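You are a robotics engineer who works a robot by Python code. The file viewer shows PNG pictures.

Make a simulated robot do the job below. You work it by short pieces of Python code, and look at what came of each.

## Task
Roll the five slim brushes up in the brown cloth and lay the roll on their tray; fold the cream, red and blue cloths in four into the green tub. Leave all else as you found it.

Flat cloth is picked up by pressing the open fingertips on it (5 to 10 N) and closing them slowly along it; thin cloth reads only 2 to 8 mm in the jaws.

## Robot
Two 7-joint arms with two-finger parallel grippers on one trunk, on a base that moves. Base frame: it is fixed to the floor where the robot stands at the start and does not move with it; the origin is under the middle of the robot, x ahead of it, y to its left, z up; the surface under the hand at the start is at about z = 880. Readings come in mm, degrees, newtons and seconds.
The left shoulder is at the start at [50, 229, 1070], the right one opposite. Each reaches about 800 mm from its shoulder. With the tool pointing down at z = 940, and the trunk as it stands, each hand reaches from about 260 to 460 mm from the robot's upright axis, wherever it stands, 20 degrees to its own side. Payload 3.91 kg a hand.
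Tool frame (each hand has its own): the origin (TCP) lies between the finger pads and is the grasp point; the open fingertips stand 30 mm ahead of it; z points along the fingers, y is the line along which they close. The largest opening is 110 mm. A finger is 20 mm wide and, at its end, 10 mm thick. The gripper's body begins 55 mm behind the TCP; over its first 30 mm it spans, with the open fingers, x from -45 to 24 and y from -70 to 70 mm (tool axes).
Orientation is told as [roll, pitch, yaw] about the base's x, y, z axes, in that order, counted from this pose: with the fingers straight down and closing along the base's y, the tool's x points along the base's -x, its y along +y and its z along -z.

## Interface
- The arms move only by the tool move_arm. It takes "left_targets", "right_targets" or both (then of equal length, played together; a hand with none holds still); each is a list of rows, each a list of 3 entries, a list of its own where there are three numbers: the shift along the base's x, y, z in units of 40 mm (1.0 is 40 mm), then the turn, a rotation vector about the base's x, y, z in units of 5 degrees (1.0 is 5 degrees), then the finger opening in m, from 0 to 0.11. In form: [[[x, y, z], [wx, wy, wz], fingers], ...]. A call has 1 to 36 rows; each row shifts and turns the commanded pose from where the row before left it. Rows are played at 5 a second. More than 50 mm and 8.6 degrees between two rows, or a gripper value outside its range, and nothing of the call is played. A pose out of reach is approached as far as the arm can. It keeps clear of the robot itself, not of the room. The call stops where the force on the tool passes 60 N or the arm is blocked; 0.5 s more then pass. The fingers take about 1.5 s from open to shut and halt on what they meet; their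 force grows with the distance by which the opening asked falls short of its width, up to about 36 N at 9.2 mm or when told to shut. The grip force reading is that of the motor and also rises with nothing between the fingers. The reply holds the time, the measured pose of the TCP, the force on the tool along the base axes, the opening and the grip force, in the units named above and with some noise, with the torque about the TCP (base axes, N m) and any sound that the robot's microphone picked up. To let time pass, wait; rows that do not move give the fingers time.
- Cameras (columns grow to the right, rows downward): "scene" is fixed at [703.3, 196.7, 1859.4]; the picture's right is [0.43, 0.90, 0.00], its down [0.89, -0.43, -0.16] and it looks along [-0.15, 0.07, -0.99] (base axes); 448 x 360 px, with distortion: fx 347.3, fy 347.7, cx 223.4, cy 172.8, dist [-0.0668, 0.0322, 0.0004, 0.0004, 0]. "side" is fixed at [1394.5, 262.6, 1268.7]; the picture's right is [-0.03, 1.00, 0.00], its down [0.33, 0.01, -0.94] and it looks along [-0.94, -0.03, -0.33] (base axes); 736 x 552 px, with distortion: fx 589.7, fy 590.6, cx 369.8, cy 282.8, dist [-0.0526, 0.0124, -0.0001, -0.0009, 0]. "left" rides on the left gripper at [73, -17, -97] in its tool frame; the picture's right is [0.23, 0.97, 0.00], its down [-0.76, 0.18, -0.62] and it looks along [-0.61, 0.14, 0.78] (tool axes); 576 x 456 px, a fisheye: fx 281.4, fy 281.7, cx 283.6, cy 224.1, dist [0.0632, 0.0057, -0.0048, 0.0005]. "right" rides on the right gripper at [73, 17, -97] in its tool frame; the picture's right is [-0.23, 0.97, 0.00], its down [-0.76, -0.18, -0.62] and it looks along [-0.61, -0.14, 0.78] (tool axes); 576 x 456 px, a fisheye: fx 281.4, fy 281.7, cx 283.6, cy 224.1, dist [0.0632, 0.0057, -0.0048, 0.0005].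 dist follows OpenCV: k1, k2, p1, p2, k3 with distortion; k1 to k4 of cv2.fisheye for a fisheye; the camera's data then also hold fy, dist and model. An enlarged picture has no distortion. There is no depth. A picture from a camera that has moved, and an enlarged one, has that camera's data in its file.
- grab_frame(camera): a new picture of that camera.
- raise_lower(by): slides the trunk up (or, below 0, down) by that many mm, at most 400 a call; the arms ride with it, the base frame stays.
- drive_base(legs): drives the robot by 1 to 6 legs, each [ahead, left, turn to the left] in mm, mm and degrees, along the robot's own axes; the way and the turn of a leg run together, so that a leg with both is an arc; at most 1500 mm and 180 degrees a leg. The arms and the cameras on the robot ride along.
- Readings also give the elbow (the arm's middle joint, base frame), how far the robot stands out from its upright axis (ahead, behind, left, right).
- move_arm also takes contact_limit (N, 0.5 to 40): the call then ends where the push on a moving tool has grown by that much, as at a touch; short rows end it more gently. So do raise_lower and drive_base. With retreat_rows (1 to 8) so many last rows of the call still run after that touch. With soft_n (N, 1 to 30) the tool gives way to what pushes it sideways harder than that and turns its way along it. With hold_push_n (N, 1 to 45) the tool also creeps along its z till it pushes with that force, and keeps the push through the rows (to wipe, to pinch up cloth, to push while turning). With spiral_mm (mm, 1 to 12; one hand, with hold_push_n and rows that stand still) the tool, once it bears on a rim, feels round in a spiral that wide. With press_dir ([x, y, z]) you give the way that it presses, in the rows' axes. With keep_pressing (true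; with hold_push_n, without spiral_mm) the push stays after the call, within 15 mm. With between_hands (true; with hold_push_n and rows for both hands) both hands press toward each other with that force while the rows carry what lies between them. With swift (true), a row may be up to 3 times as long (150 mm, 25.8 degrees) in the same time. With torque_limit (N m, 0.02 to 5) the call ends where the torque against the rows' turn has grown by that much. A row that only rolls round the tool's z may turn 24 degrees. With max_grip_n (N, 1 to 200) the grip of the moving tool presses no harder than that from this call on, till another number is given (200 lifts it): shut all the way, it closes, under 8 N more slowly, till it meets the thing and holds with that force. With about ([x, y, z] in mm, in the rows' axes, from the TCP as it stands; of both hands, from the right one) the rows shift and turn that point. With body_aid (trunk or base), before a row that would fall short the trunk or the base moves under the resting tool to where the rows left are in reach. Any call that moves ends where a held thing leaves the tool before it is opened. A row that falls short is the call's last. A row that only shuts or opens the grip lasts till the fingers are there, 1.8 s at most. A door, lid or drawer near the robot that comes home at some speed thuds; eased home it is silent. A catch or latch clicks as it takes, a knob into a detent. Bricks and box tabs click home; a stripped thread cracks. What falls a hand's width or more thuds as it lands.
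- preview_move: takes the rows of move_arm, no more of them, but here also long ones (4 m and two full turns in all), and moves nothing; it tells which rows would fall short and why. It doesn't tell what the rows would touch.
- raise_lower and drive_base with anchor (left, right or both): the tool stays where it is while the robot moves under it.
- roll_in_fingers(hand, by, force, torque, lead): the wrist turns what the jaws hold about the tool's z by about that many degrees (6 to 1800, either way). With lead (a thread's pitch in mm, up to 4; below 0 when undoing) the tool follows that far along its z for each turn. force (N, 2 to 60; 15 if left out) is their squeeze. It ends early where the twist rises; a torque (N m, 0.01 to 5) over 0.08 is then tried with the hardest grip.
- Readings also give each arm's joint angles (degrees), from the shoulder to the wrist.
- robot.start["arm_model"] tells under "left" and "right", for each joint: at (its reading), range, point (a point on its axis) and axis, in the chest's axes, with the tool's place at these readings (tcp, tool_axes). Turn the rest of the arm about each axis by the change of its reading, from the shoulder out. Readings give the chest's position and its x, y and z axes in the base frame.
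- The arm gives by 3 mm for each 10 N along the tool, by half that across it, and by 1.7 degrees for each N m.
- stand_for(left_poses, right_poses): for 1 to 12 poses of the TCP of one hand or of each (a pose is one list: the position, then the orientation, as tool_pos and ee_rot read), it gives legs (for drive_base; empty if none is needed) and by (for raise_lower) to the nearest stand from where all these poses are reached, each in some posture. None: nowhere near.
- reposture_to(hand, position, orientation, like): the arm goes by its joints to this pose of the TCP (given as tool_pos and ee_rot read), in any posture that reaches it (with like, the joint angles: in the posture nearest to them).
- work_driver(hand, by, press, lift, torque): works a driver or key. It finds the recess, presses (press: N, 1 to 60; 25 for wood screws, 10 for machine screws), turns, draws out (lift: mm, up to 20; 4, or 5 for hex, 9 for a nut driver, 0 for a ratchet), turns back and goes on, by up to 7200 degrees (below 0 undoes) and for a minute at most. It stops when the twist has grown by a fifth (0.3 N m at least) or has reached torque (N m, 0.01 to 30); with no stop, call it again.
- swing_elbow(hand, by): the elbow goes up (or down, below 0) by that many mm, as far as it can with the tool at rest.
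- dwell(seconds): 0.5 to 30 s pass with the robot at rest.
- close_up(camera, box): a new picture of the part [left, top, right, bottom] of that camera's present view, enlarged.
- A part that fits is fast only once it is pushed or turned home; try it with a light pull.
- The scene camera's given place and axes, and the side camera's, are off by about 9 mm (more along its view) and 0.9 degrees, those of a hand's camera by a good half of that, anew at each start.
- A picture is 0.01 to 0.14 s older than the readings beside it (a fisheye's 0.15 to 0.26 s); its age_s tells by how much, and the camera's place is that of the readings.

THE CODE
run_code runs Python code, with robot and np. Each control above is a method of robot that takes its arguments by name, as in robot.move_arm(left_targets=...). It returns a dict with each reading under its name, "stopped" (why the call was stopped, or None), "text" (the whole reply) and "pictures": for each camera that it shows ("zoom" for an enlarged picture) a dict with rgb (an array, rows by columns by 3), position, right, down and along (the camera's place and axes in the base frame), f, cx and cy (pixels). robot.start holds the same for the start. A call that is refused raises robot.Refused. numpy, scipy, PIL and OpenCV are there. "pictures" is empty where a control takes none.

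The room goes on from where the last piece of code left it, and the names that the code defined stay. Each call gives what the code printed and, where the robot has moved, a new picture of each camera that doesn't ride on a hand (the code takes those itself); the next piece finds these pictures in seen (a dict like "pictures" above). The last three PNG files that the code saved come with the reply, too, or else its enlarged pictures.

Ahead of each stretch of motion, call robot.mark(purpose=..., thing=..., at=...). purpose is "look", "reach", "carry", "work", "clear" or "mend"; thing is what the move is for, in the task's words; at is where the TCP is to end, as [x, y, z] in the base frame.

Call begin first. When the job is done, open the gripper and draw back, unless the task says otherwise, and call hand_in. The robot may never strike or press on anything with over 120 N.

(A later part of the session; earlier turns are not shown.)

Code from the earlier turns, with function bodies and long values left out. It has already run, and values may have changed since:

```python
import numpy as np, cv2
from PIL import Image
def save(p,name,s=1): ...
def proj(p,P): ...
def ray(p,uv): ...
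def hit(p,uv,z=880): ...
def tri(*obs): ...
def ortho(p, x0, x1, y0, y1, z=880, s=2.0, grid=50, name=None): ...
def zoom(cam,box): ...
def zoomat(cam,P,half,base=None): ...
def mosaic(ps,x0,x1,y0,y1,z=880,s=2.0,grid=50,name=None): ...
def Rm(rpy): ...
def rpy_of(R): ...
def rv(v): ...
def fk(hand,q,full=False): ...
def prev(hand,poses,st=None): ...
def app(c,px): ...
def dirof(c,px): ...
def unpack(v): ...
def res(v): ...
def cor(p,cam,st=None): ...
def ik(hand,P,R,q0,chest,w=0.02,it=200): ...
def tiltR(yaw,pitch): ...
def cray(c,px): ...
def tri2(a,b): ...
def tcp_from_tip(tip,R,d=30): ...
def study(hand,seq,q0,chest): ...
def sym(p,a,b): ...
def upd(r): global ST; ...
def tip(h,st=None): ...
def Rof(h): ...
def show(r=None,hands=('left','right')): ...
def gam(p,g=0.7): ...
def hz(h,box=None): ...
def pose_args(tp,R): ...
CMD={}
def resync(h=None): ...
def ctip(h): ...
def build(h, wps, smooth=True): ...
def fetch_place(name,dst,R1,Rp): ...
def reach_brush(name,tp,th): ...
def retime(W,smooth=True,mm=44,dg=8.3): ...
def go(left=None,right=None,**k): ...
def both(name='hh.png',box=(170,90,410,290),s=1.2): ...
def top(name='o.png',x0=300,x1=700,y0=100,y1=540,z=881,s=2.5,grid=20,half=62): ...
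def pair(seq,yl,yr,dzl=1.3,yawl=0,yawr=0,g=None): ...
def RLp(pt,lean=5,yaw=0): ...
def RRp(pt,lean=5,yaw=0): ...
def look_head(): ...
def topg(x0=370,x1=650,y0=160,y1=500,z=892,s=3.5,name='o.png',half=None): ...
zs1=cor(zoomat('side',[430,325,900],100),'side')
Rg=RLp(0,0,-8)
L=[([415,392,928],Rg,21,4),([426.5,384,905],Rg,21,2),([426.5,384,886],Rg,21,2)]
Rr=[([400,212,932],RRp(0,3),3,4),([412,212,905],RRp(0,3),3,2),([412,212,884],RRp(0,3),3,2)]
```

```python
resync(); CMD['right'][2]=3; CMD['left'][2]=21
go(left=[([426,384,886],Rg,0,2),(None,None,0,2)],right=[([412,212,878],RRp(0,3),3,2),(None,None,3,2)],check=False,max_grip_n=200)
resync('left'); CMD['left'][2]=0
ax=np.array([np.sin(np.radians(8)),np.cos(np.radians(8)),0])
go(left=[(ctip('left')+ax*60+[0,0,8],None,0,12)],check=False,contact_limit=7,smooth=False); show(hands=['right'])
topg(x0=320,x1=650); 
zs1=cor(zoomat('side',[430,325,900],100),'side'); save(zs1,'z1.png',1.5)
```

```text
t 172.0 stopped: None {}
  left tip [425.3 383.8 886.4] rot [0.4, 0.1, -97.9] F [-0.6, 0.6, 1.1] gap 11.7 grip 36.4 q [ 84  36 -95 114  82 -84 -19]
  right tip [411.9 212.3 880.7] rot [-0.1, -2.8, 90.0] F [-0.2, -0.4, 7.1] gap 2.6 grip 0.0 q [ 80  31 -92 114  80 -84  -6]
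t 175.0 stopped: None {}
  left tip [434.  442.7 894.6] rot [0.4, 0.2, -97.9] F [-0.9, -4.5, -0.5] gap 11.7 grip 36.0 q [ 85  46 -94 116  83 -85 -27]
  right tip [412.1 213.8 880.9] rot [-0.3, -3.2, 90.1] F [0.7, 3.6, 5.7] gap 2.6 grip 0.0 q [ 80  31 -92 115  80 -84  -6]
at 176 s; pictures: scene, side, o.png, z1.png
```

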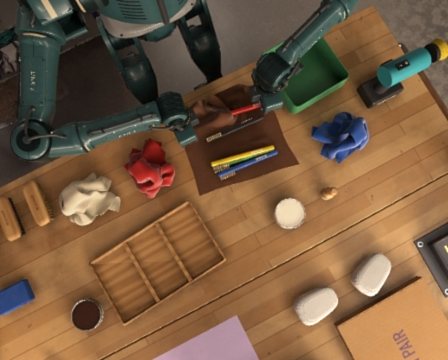

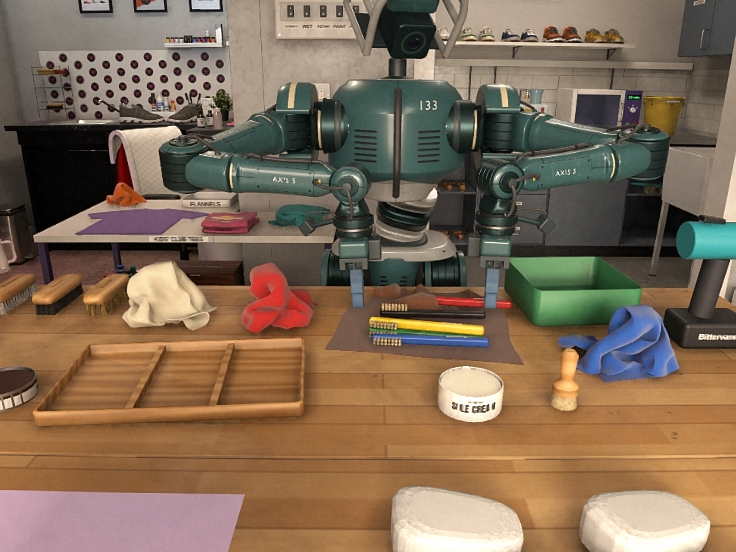

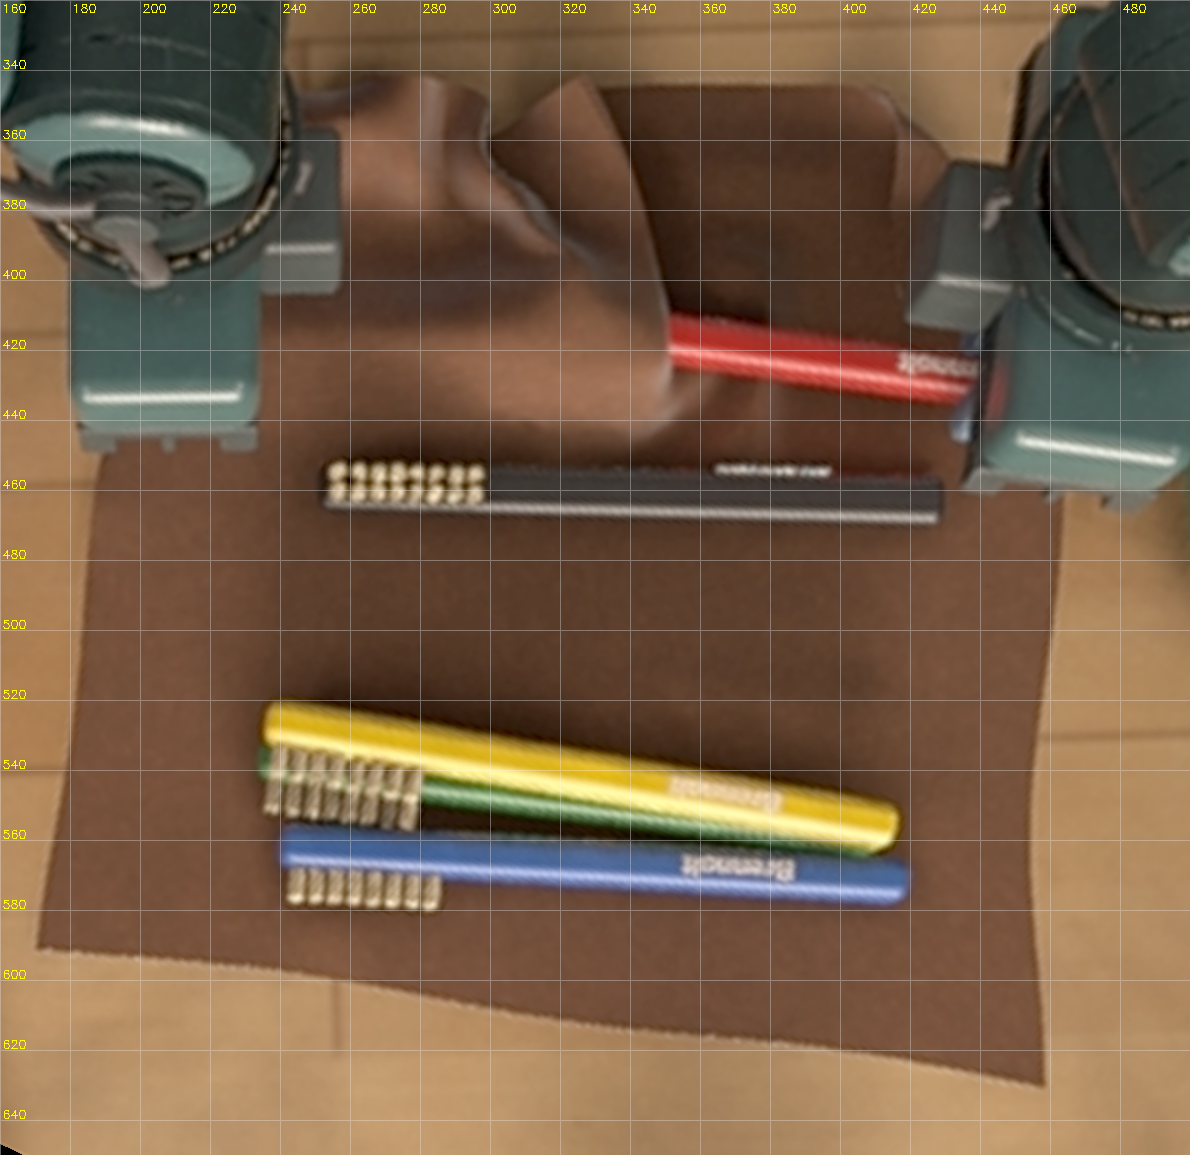

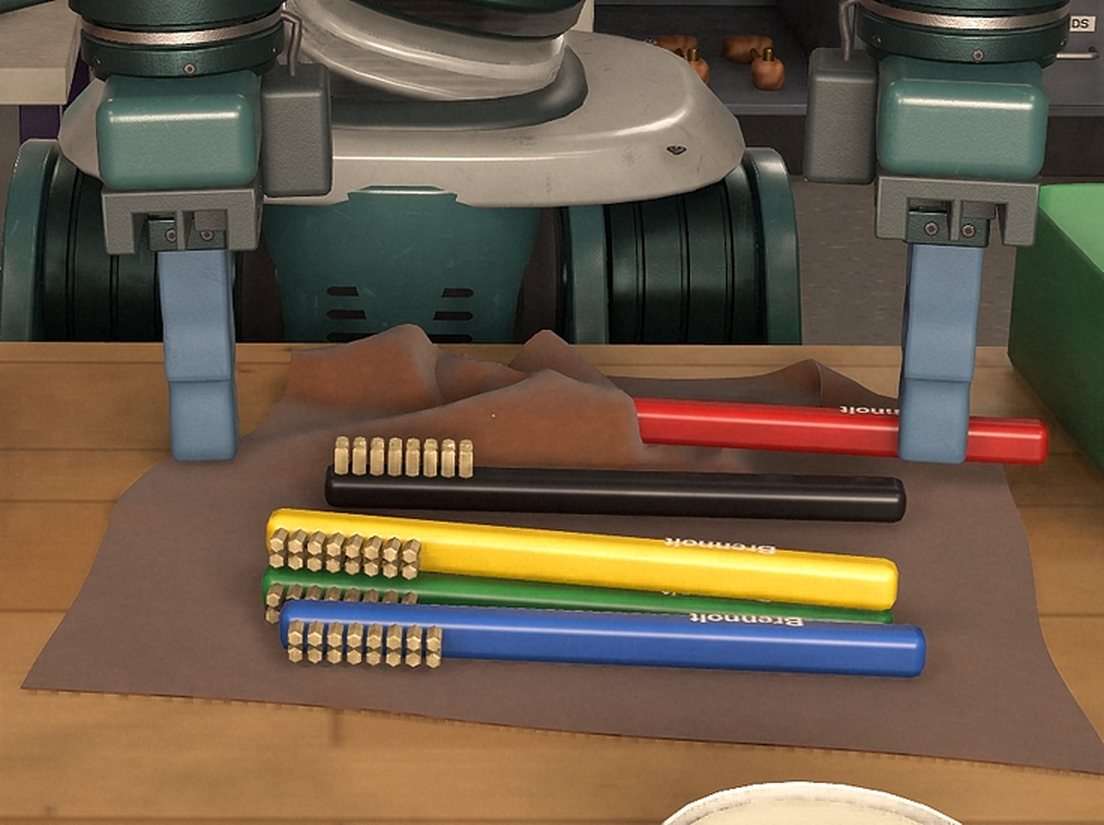

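```python
resync(); CMD['right'][2]=3; CMD['left'][2]=0
go(right=[(ctip('right')+[0,0,-3.5],None,3,2)],check=False)
go(left=[(ctip('left')+ax*12+[0,0,45],None,0,10)],check=False,contact_limit=6,smooth=False); show(hands=['right'])
topg(x0=320,x1=650); 
zs1=cor(zoomat('side',[430,325,900],100),'side'); save(zs1,'z1.png',1.5)
```

```text
t 179.8 stopped: None {}
  right tip [412.2 213.8 880.8] rot [-0.4, -3.3, 90.1] F [-1.5, 3.1, 13.2] gap 2.4 grip 0.1 q [ 80  31 -92 115  79 -84  -6]
t 182.3 stopped: None {}
  left tip [436.3 456.3 939.9] rot [0.4, 0.3, -97.8] F [-0.3, 0.1, -0.2] gap 11.7 grip 36.1 q [ 90  48 -92 117  89 -89 -29]
  right tip [412.2 213.7 880.7] rot [-0.5, -3.1, 90.1] F [-0.3, 1.8, 13.0] gap 2.4 grip 0.0 q [ 80  31 -92 115  79 -84  -6]
at 182 s; pictures: scene, side, o.png, z1.png
```

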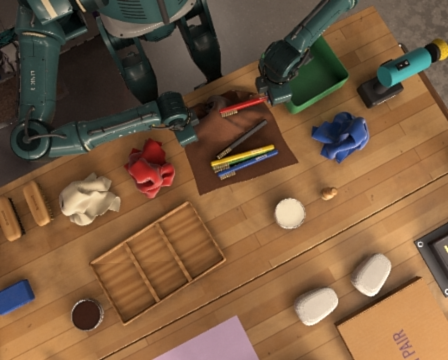

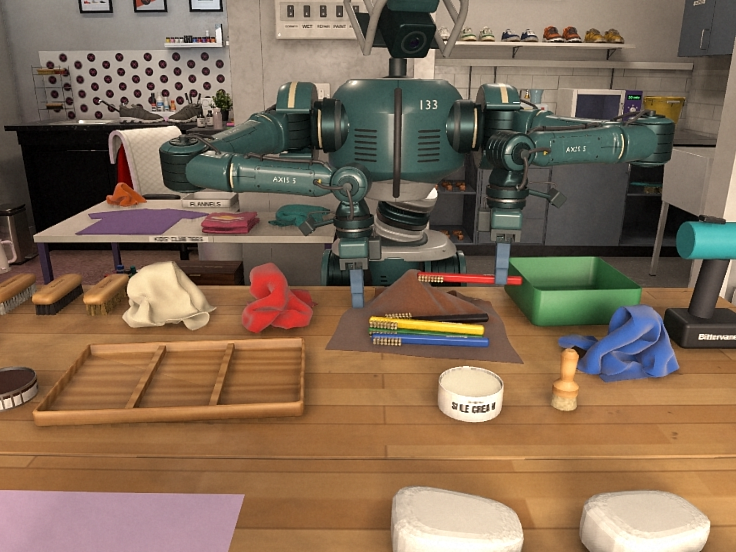

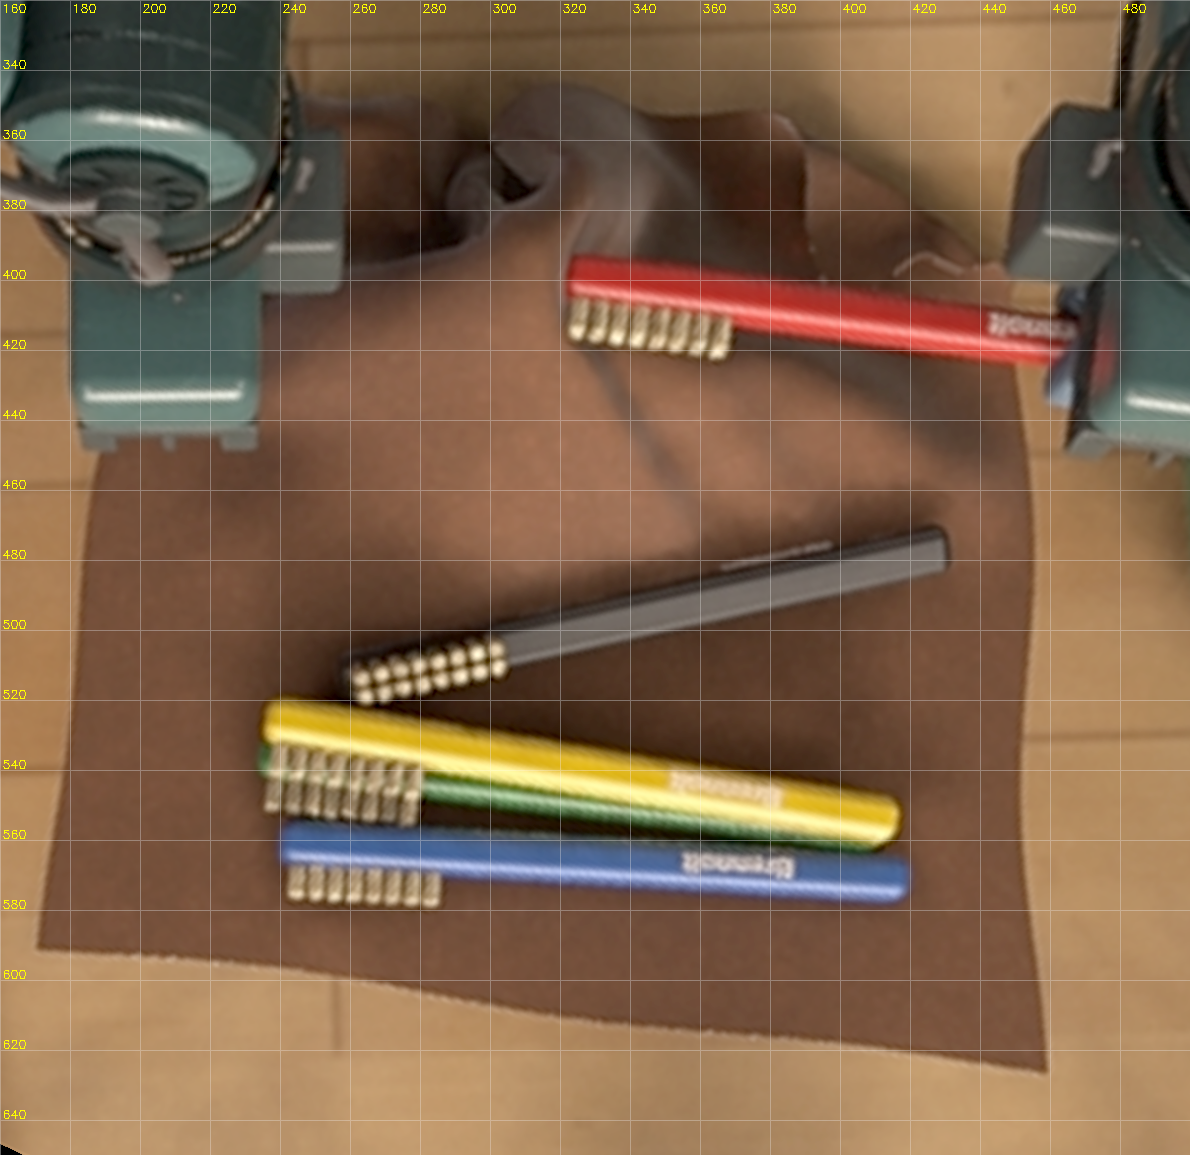

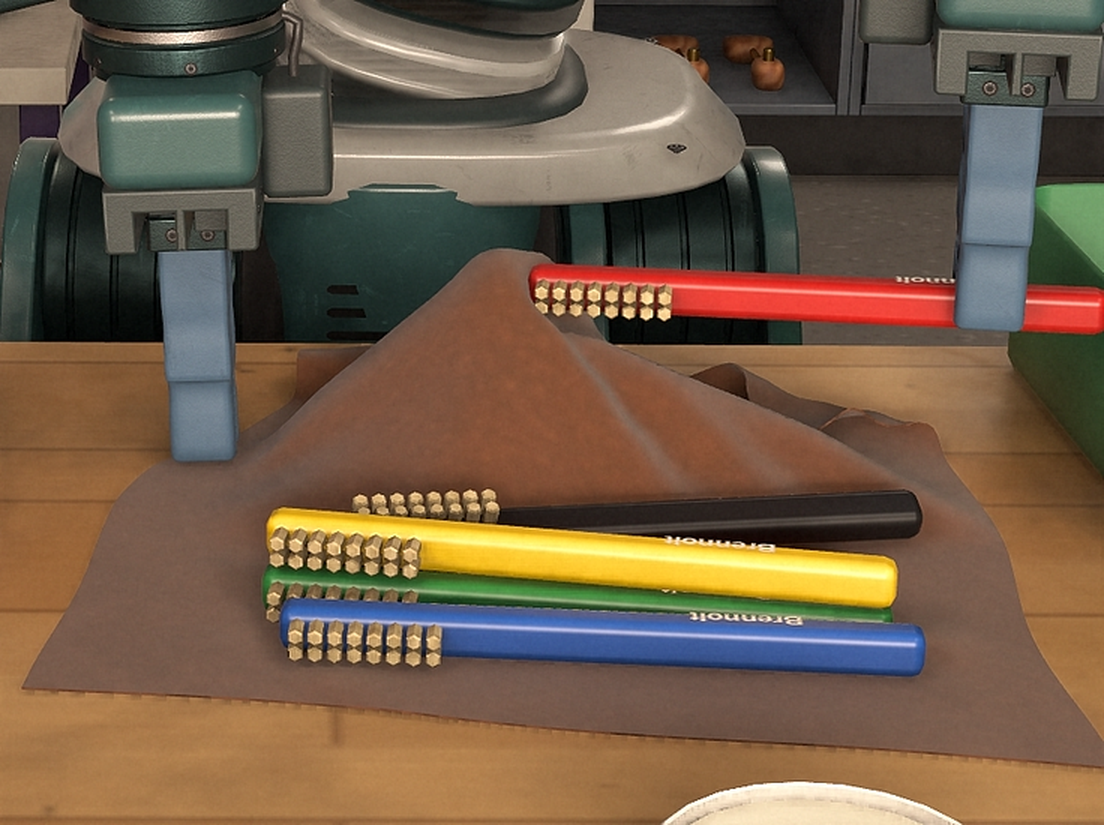

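```python
resync('left'); CMD['left'][2]=0
go(left=[(ctip('left')+[0,2,16],None,0,3),(ctip('left')+[2,20,28],None,0,5)],check=False,contact_limit=10,smooth=False); show(hands=['right'])
topg(x0=320,x1=650); 
zs1=cor(zoomat('side',[430,345,915],110),'side'); save(zs1,'z1.png',1.5)
```

```text
t 185.0 stopped: None {}
  left tip [438.  476.3 967.4] rot [0.3, 0.2, -97.8] F [-0.8, 0.1, 0.3] gap 11.7 grip 36.1 q [ 92  52 -89 117  92 -92 -32]
  right tip [412.2 213.7 880.7] rot [-0.5, -3.1, 90.1] F [0.0, 1.8, 12.8] gap 2.4 grip 0.1 q [ 80  31 -92 115  79 -84  -6]
at 185 s; pictures: scene, side, o.png, z1.png
```

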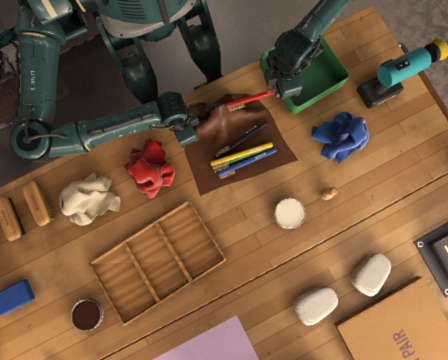

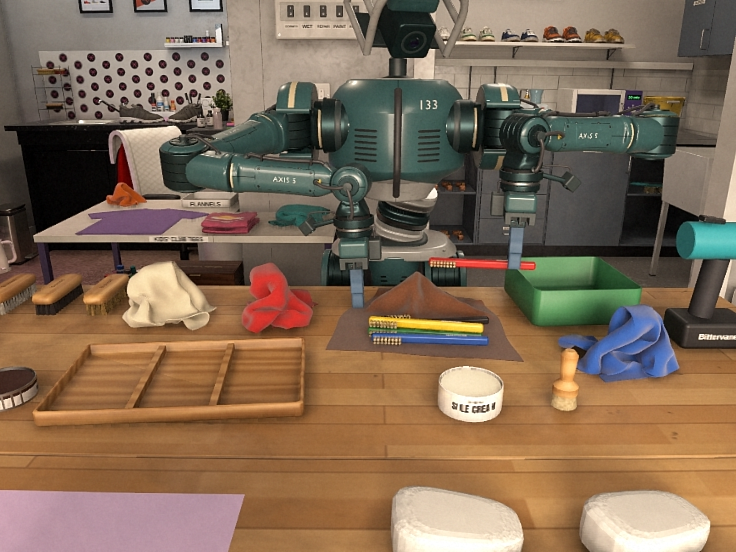

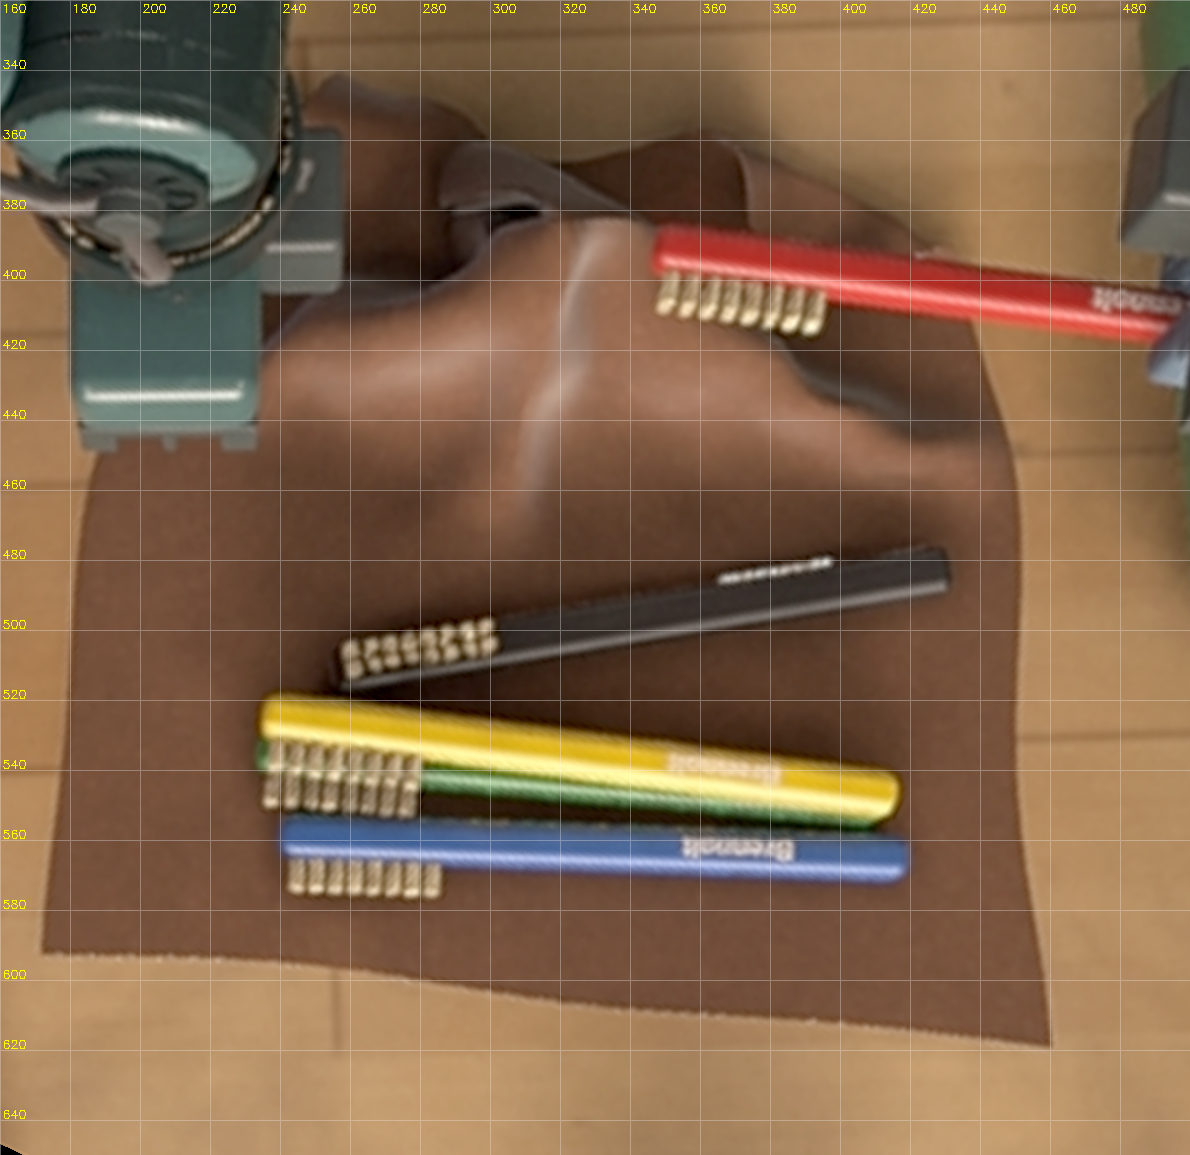

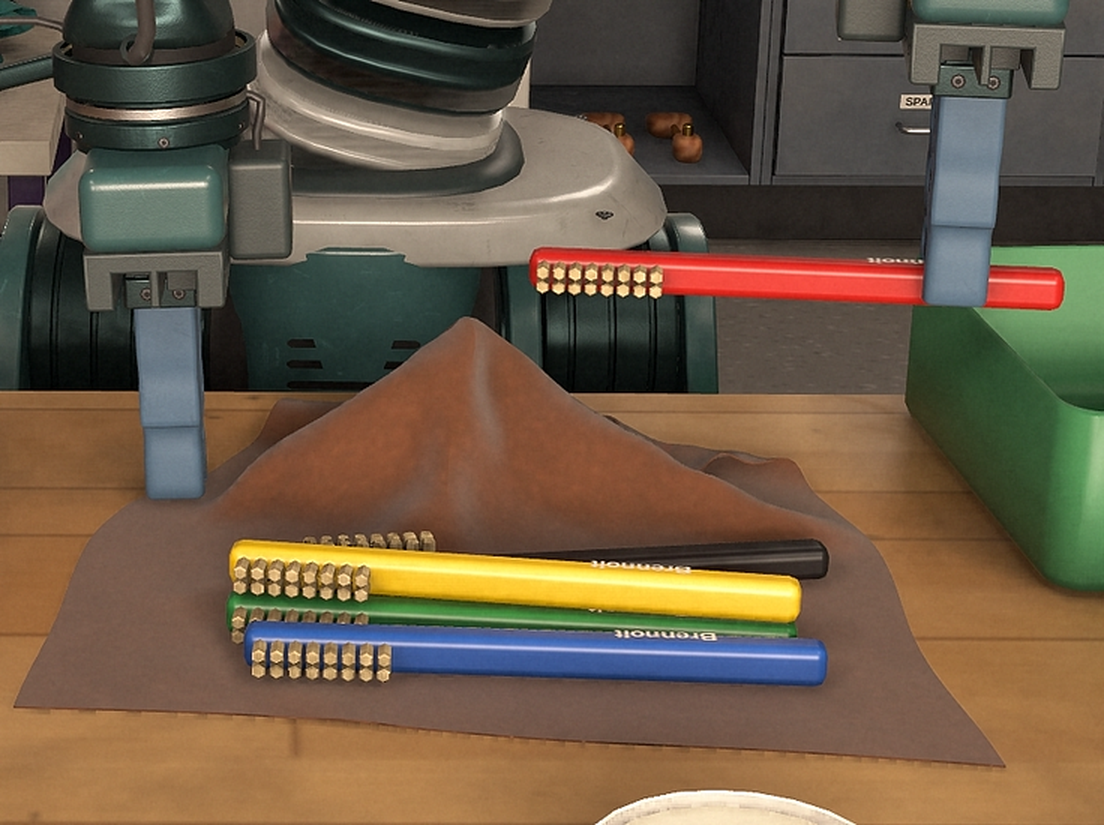

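```python
resync(); CMD['left'][2]=0; CMD['right'][2]=3
robot.mark(purpose='carry',thing='red slim brush',at=[517,379,921])
Rg=RLp(0,7.5,-5)
L=[([490,420,968],RLp(0,4,-6),0,4),([515,381,925],Rg,0,4),([516,379,900],Rg,0,2)]
Rr=[([410,210,925],RRp(0,3),20,4),([385,195,960],RRp(0,3),40,4),(None,None,40,2)]
go(left=L,right=Rr,check=False)
resync('left'); CMD['left'][2]=0
go(left=[([516,379,890],Rg,0,3)],check=False,contact_limit=1.5)
resync('left'); CMD['left'][2]=12
go(left=[(None,None,20,2),([512,384,935],RLp(0,4,-3),22,3),([430,440,965],RLp(0,2,0),40,5)],check=False)
topg(x0=320,x1=650); 
zs1=cor(zoomat('side',[430,325,915],110),'side'); save(zs1,'z1.png',1.5)
a,b=both(box=(130,60,450,330));
```

```text
t 188.0 stopped: None {}
  left tip [515.9 378.8 900.4] rot [0.1, -7.5, -95.3] F [-1.1, 0.1, 0.2] gap 11.7 grip 35.7 q [ 84  33 -91  94  89 -80 -35]
  right tip [385.1 192.7 953. ] rot [0.4, -3.1, 90.0] F [0.0, 0.1, -0.4] gap 40.5 grip 0.2 q [ 87  36 -86 123  90 -90  -3]
t 189.1 stopped: stopped in row 3 (left hand): the force on the tool changed by as much as was asked; the commanded pose now lies on the row's line, as far along as the tool got {}
  left tip [516.6 378.4 897.9] rot [0.1, -7.6, -95.3] F [-0.7, 0.3, 0.9] gap 11.7 grip 35.7 q [ 84  33 -91  94  89 -80 -35]
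t 191.8 stopped: None {}
  left tip [429.5 439.9 965.2] rot [0.1, -2.1, -89.6] F [-0.7, 0.1, 0.2] gap 40.0 grip 0.0 q [ 91  48 -88 118  93 -90 -19]
at 192 s; pictures: scene, side, o.png, z1.png, hh.png
```

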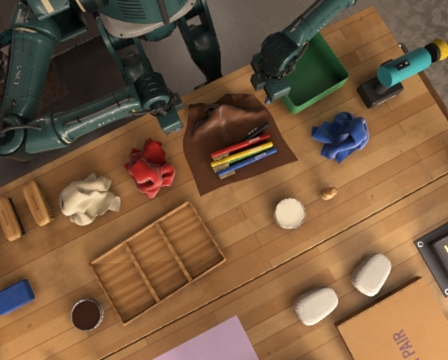

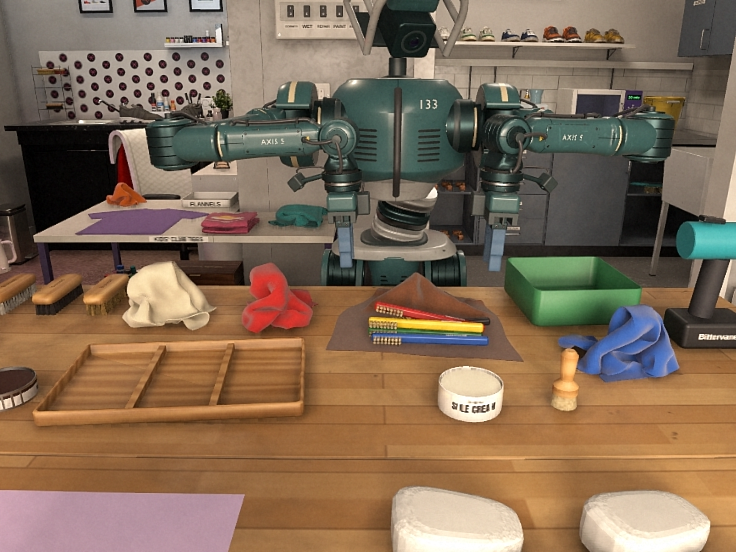

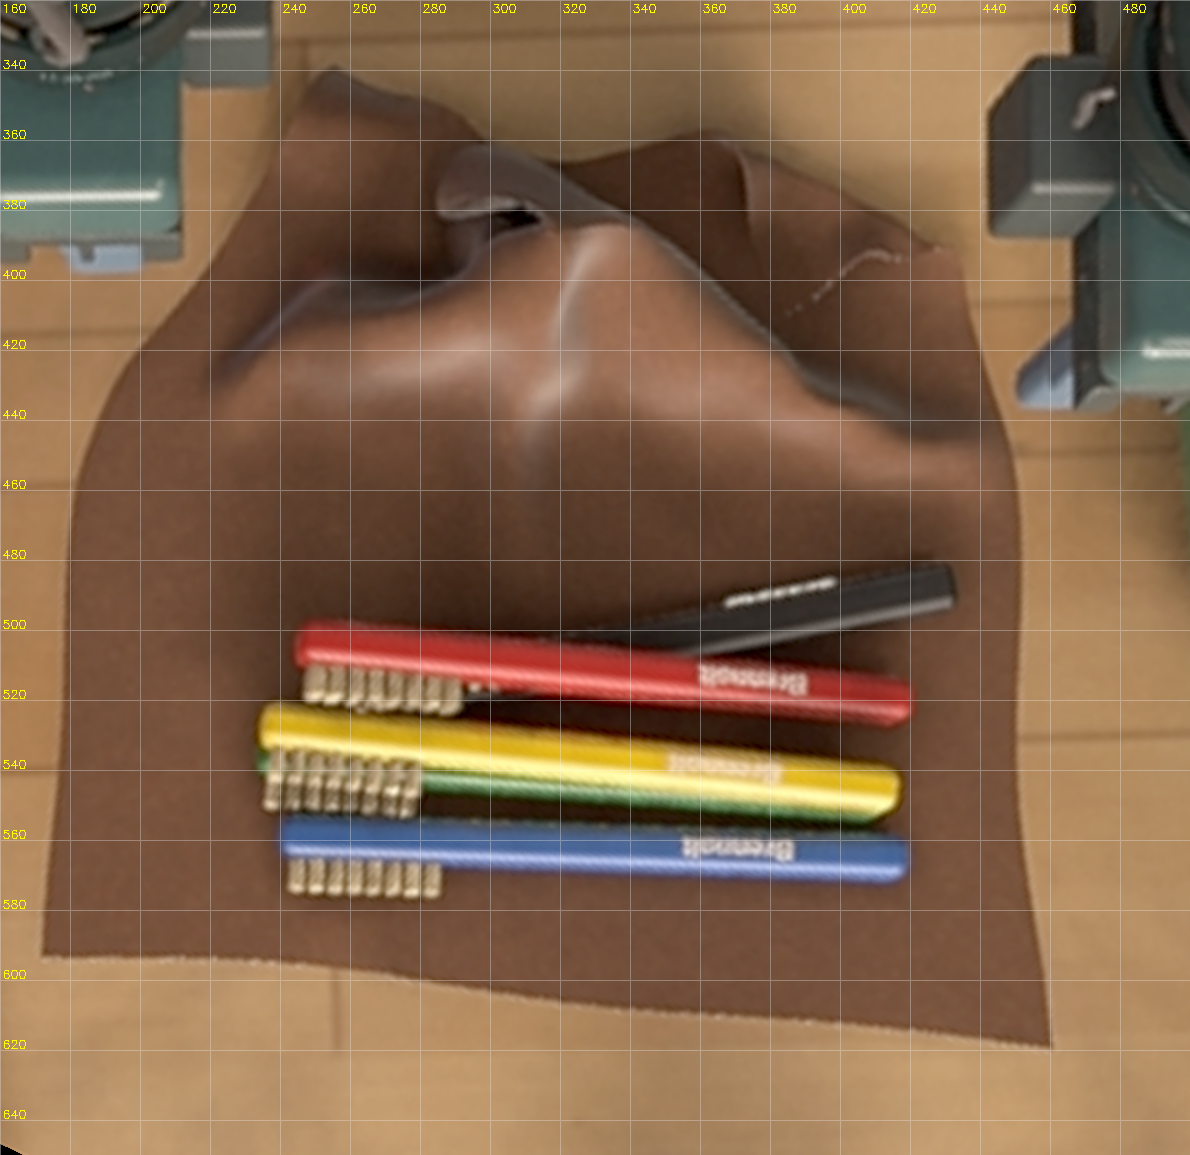

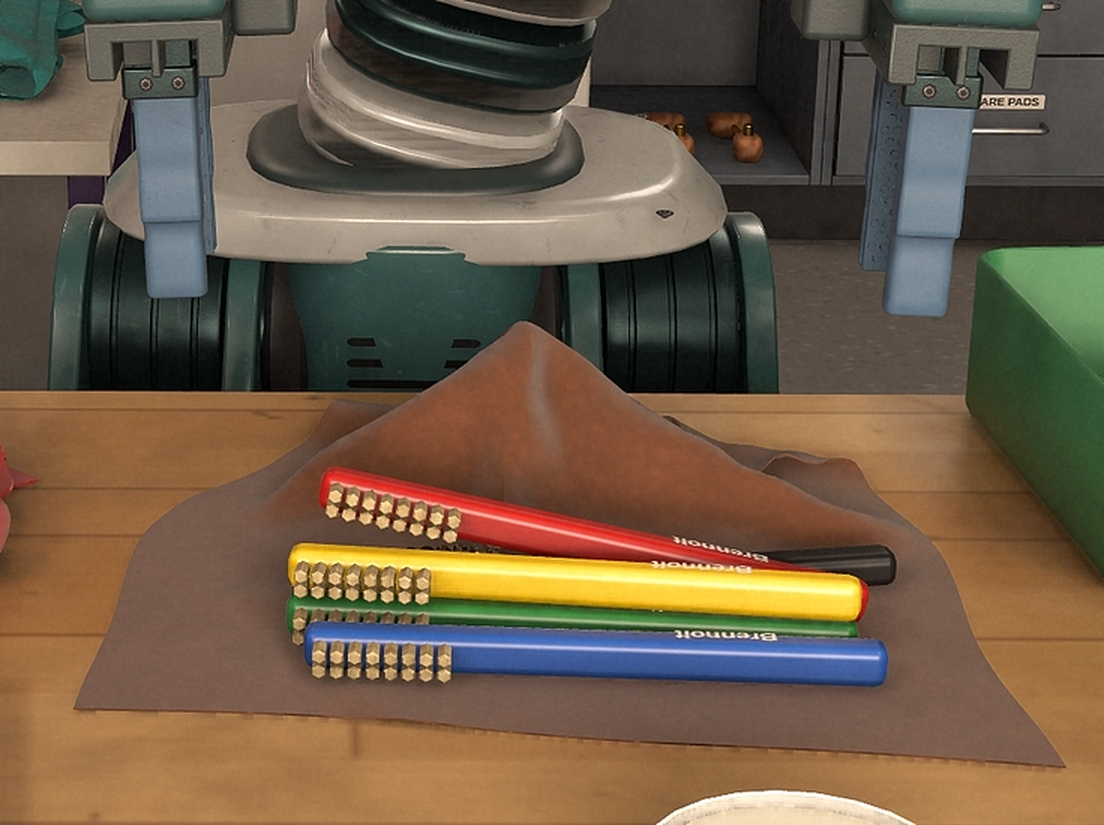

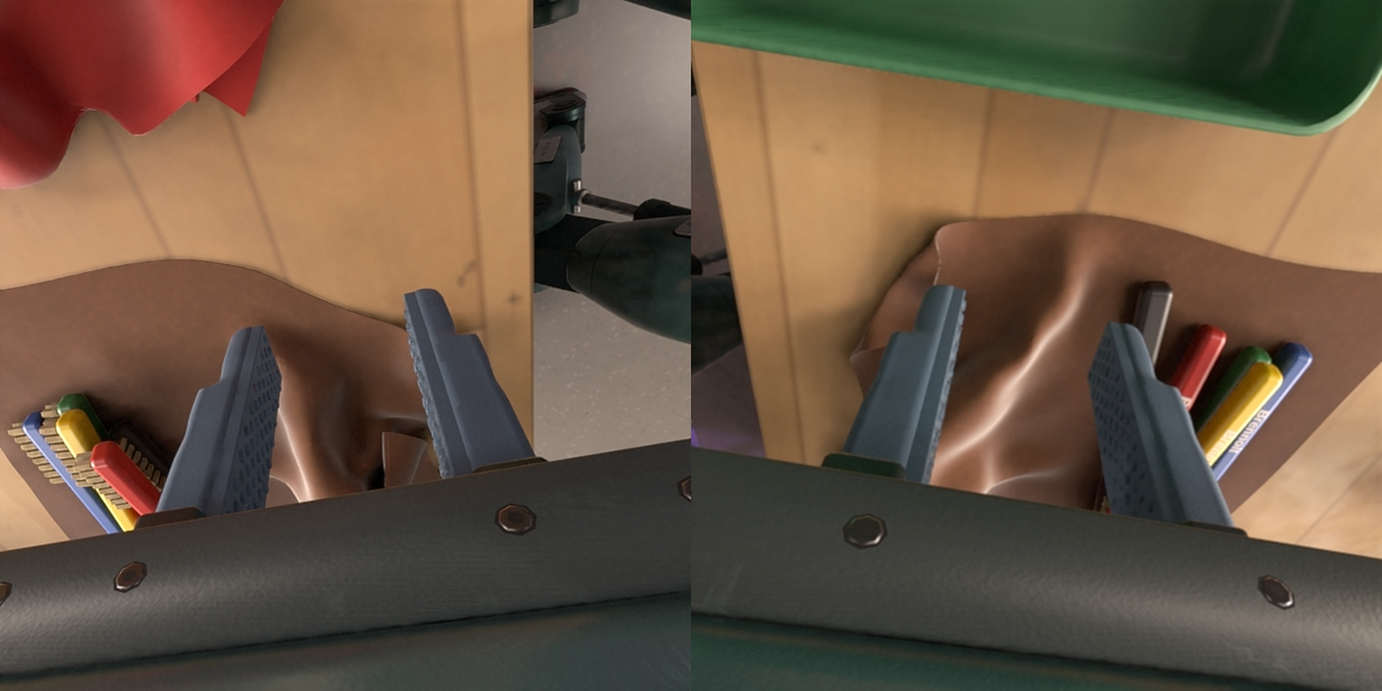

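```python
a=hz('right',(290,170,440,300)); b=hz('left',(140,110,320,290))
Image.fromarray(np.hstack([gam(a,0.6),gam(b,0.6)])).resize((1536,768),Image.LANCZOS).save('r.png')
p=topg(x0=320,x1=470,y0=200,y1=460,z=882,s=5.5,half=50)
```

```text
at 192 s; pictures: r.png, o.png
```

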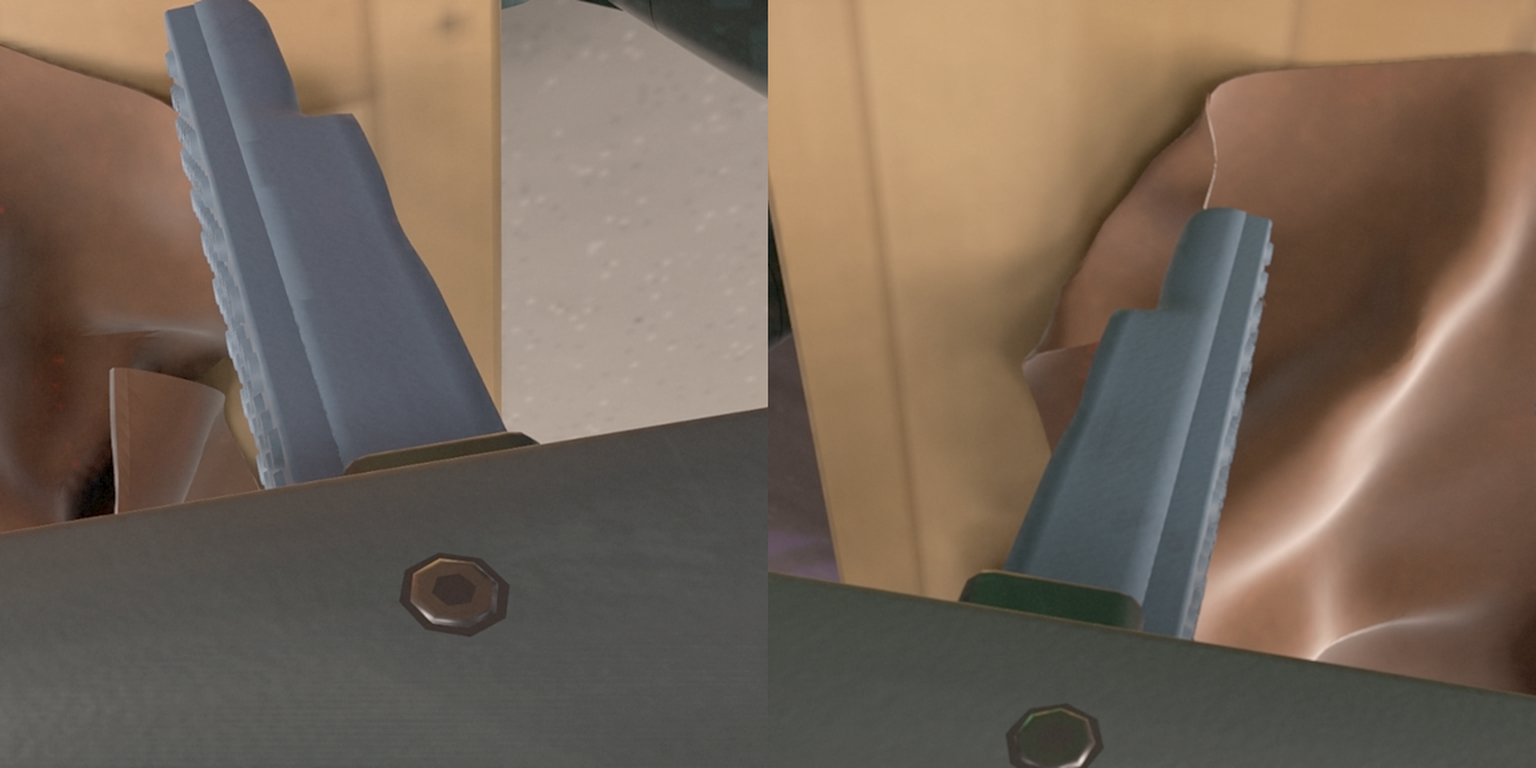

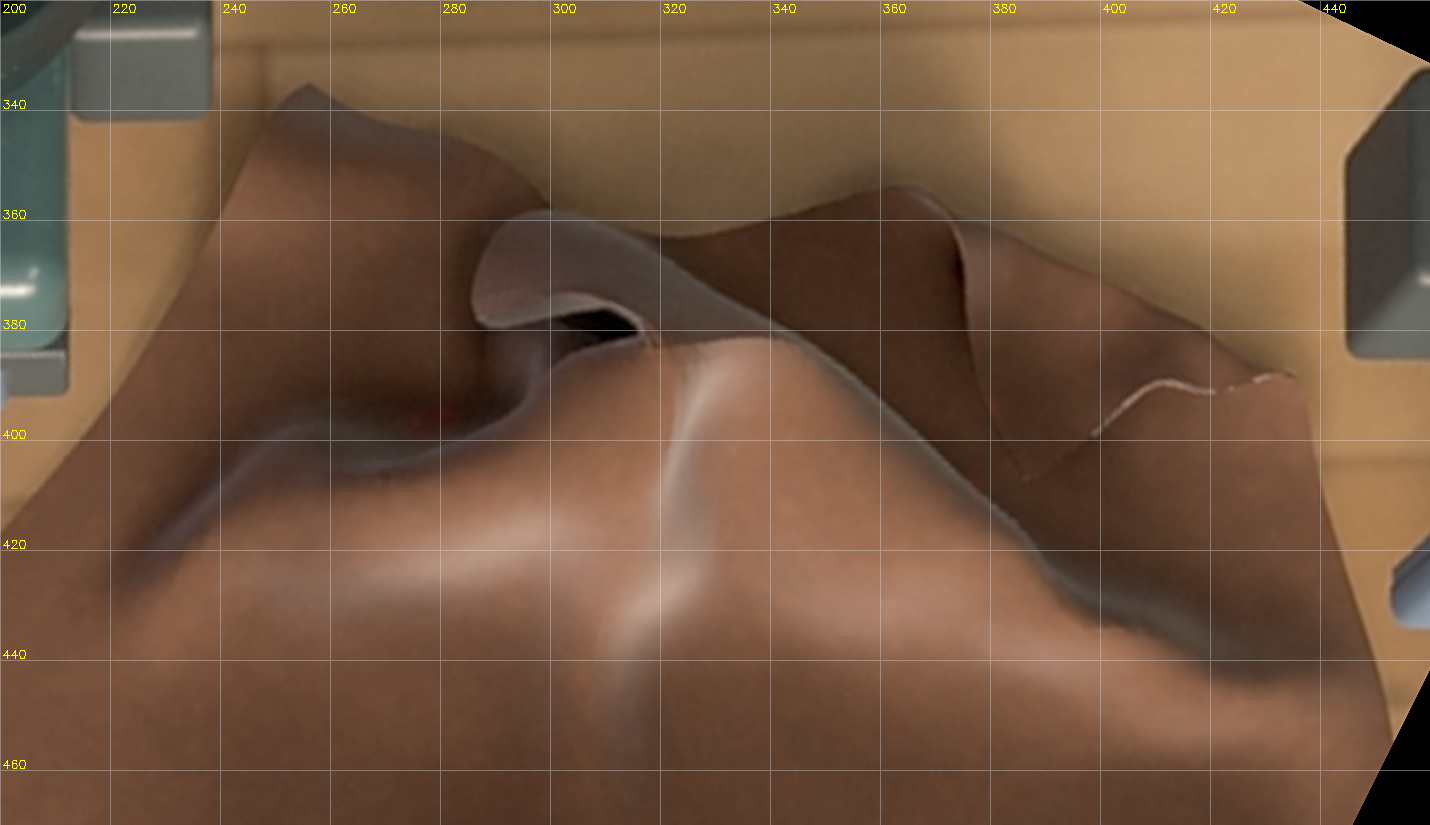

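```python
resync(); CMD['left'][2]=40; CMD['right'][2]=40
robot.mark(purpose='mend',thing='brown cloth, pull the near corners flat',at=[370,248,911])
Rl=Rm([0,0,-110]); Rr_=Rm([0,0,57])
L=[([414,404,920],Rl,3,4),([411,403,884],Rl,3,3),([378,416,884],Rl,3,4),([340,434,885],Rl,3,4),([345,440,935],Rm([0,0,-90]),40,4)]
Rr=[([376,225,945],Rm([0,0,75]),44,4),([371,244,925],Rr_,44,3),([370,248,905],Rr_,44,4),([370,248,890],Rr_,44,4),([370,248,885],Rr_,44,4)]
go(left=L,right=Rr)
p=topg(x0=300,x1=480,y0=200,y1=500,z=882,s=4.5,half=55)
a,b=both(box=(130,60,450,330));
```

```text
t 195.9 stopped: None {}
  left tip [344.8 440.5 935. ] rot [-0.1, -0.1, -89.9] F [-0.8, 0.1, 0.6] gap 39.4 grip 0.0 q [ 88  51 -90 136  88 -89  -5]
  right tip [370.4 248.1 885.4] rot [0.0, 0.0, 57.0] F [-0.1, 0.1, -0.3] gap 43.4 grip 0.0 q [ 80  23 -93 118  79 -88  38]
at 197 s; pictures: scene, side, o.png, hh.png
```

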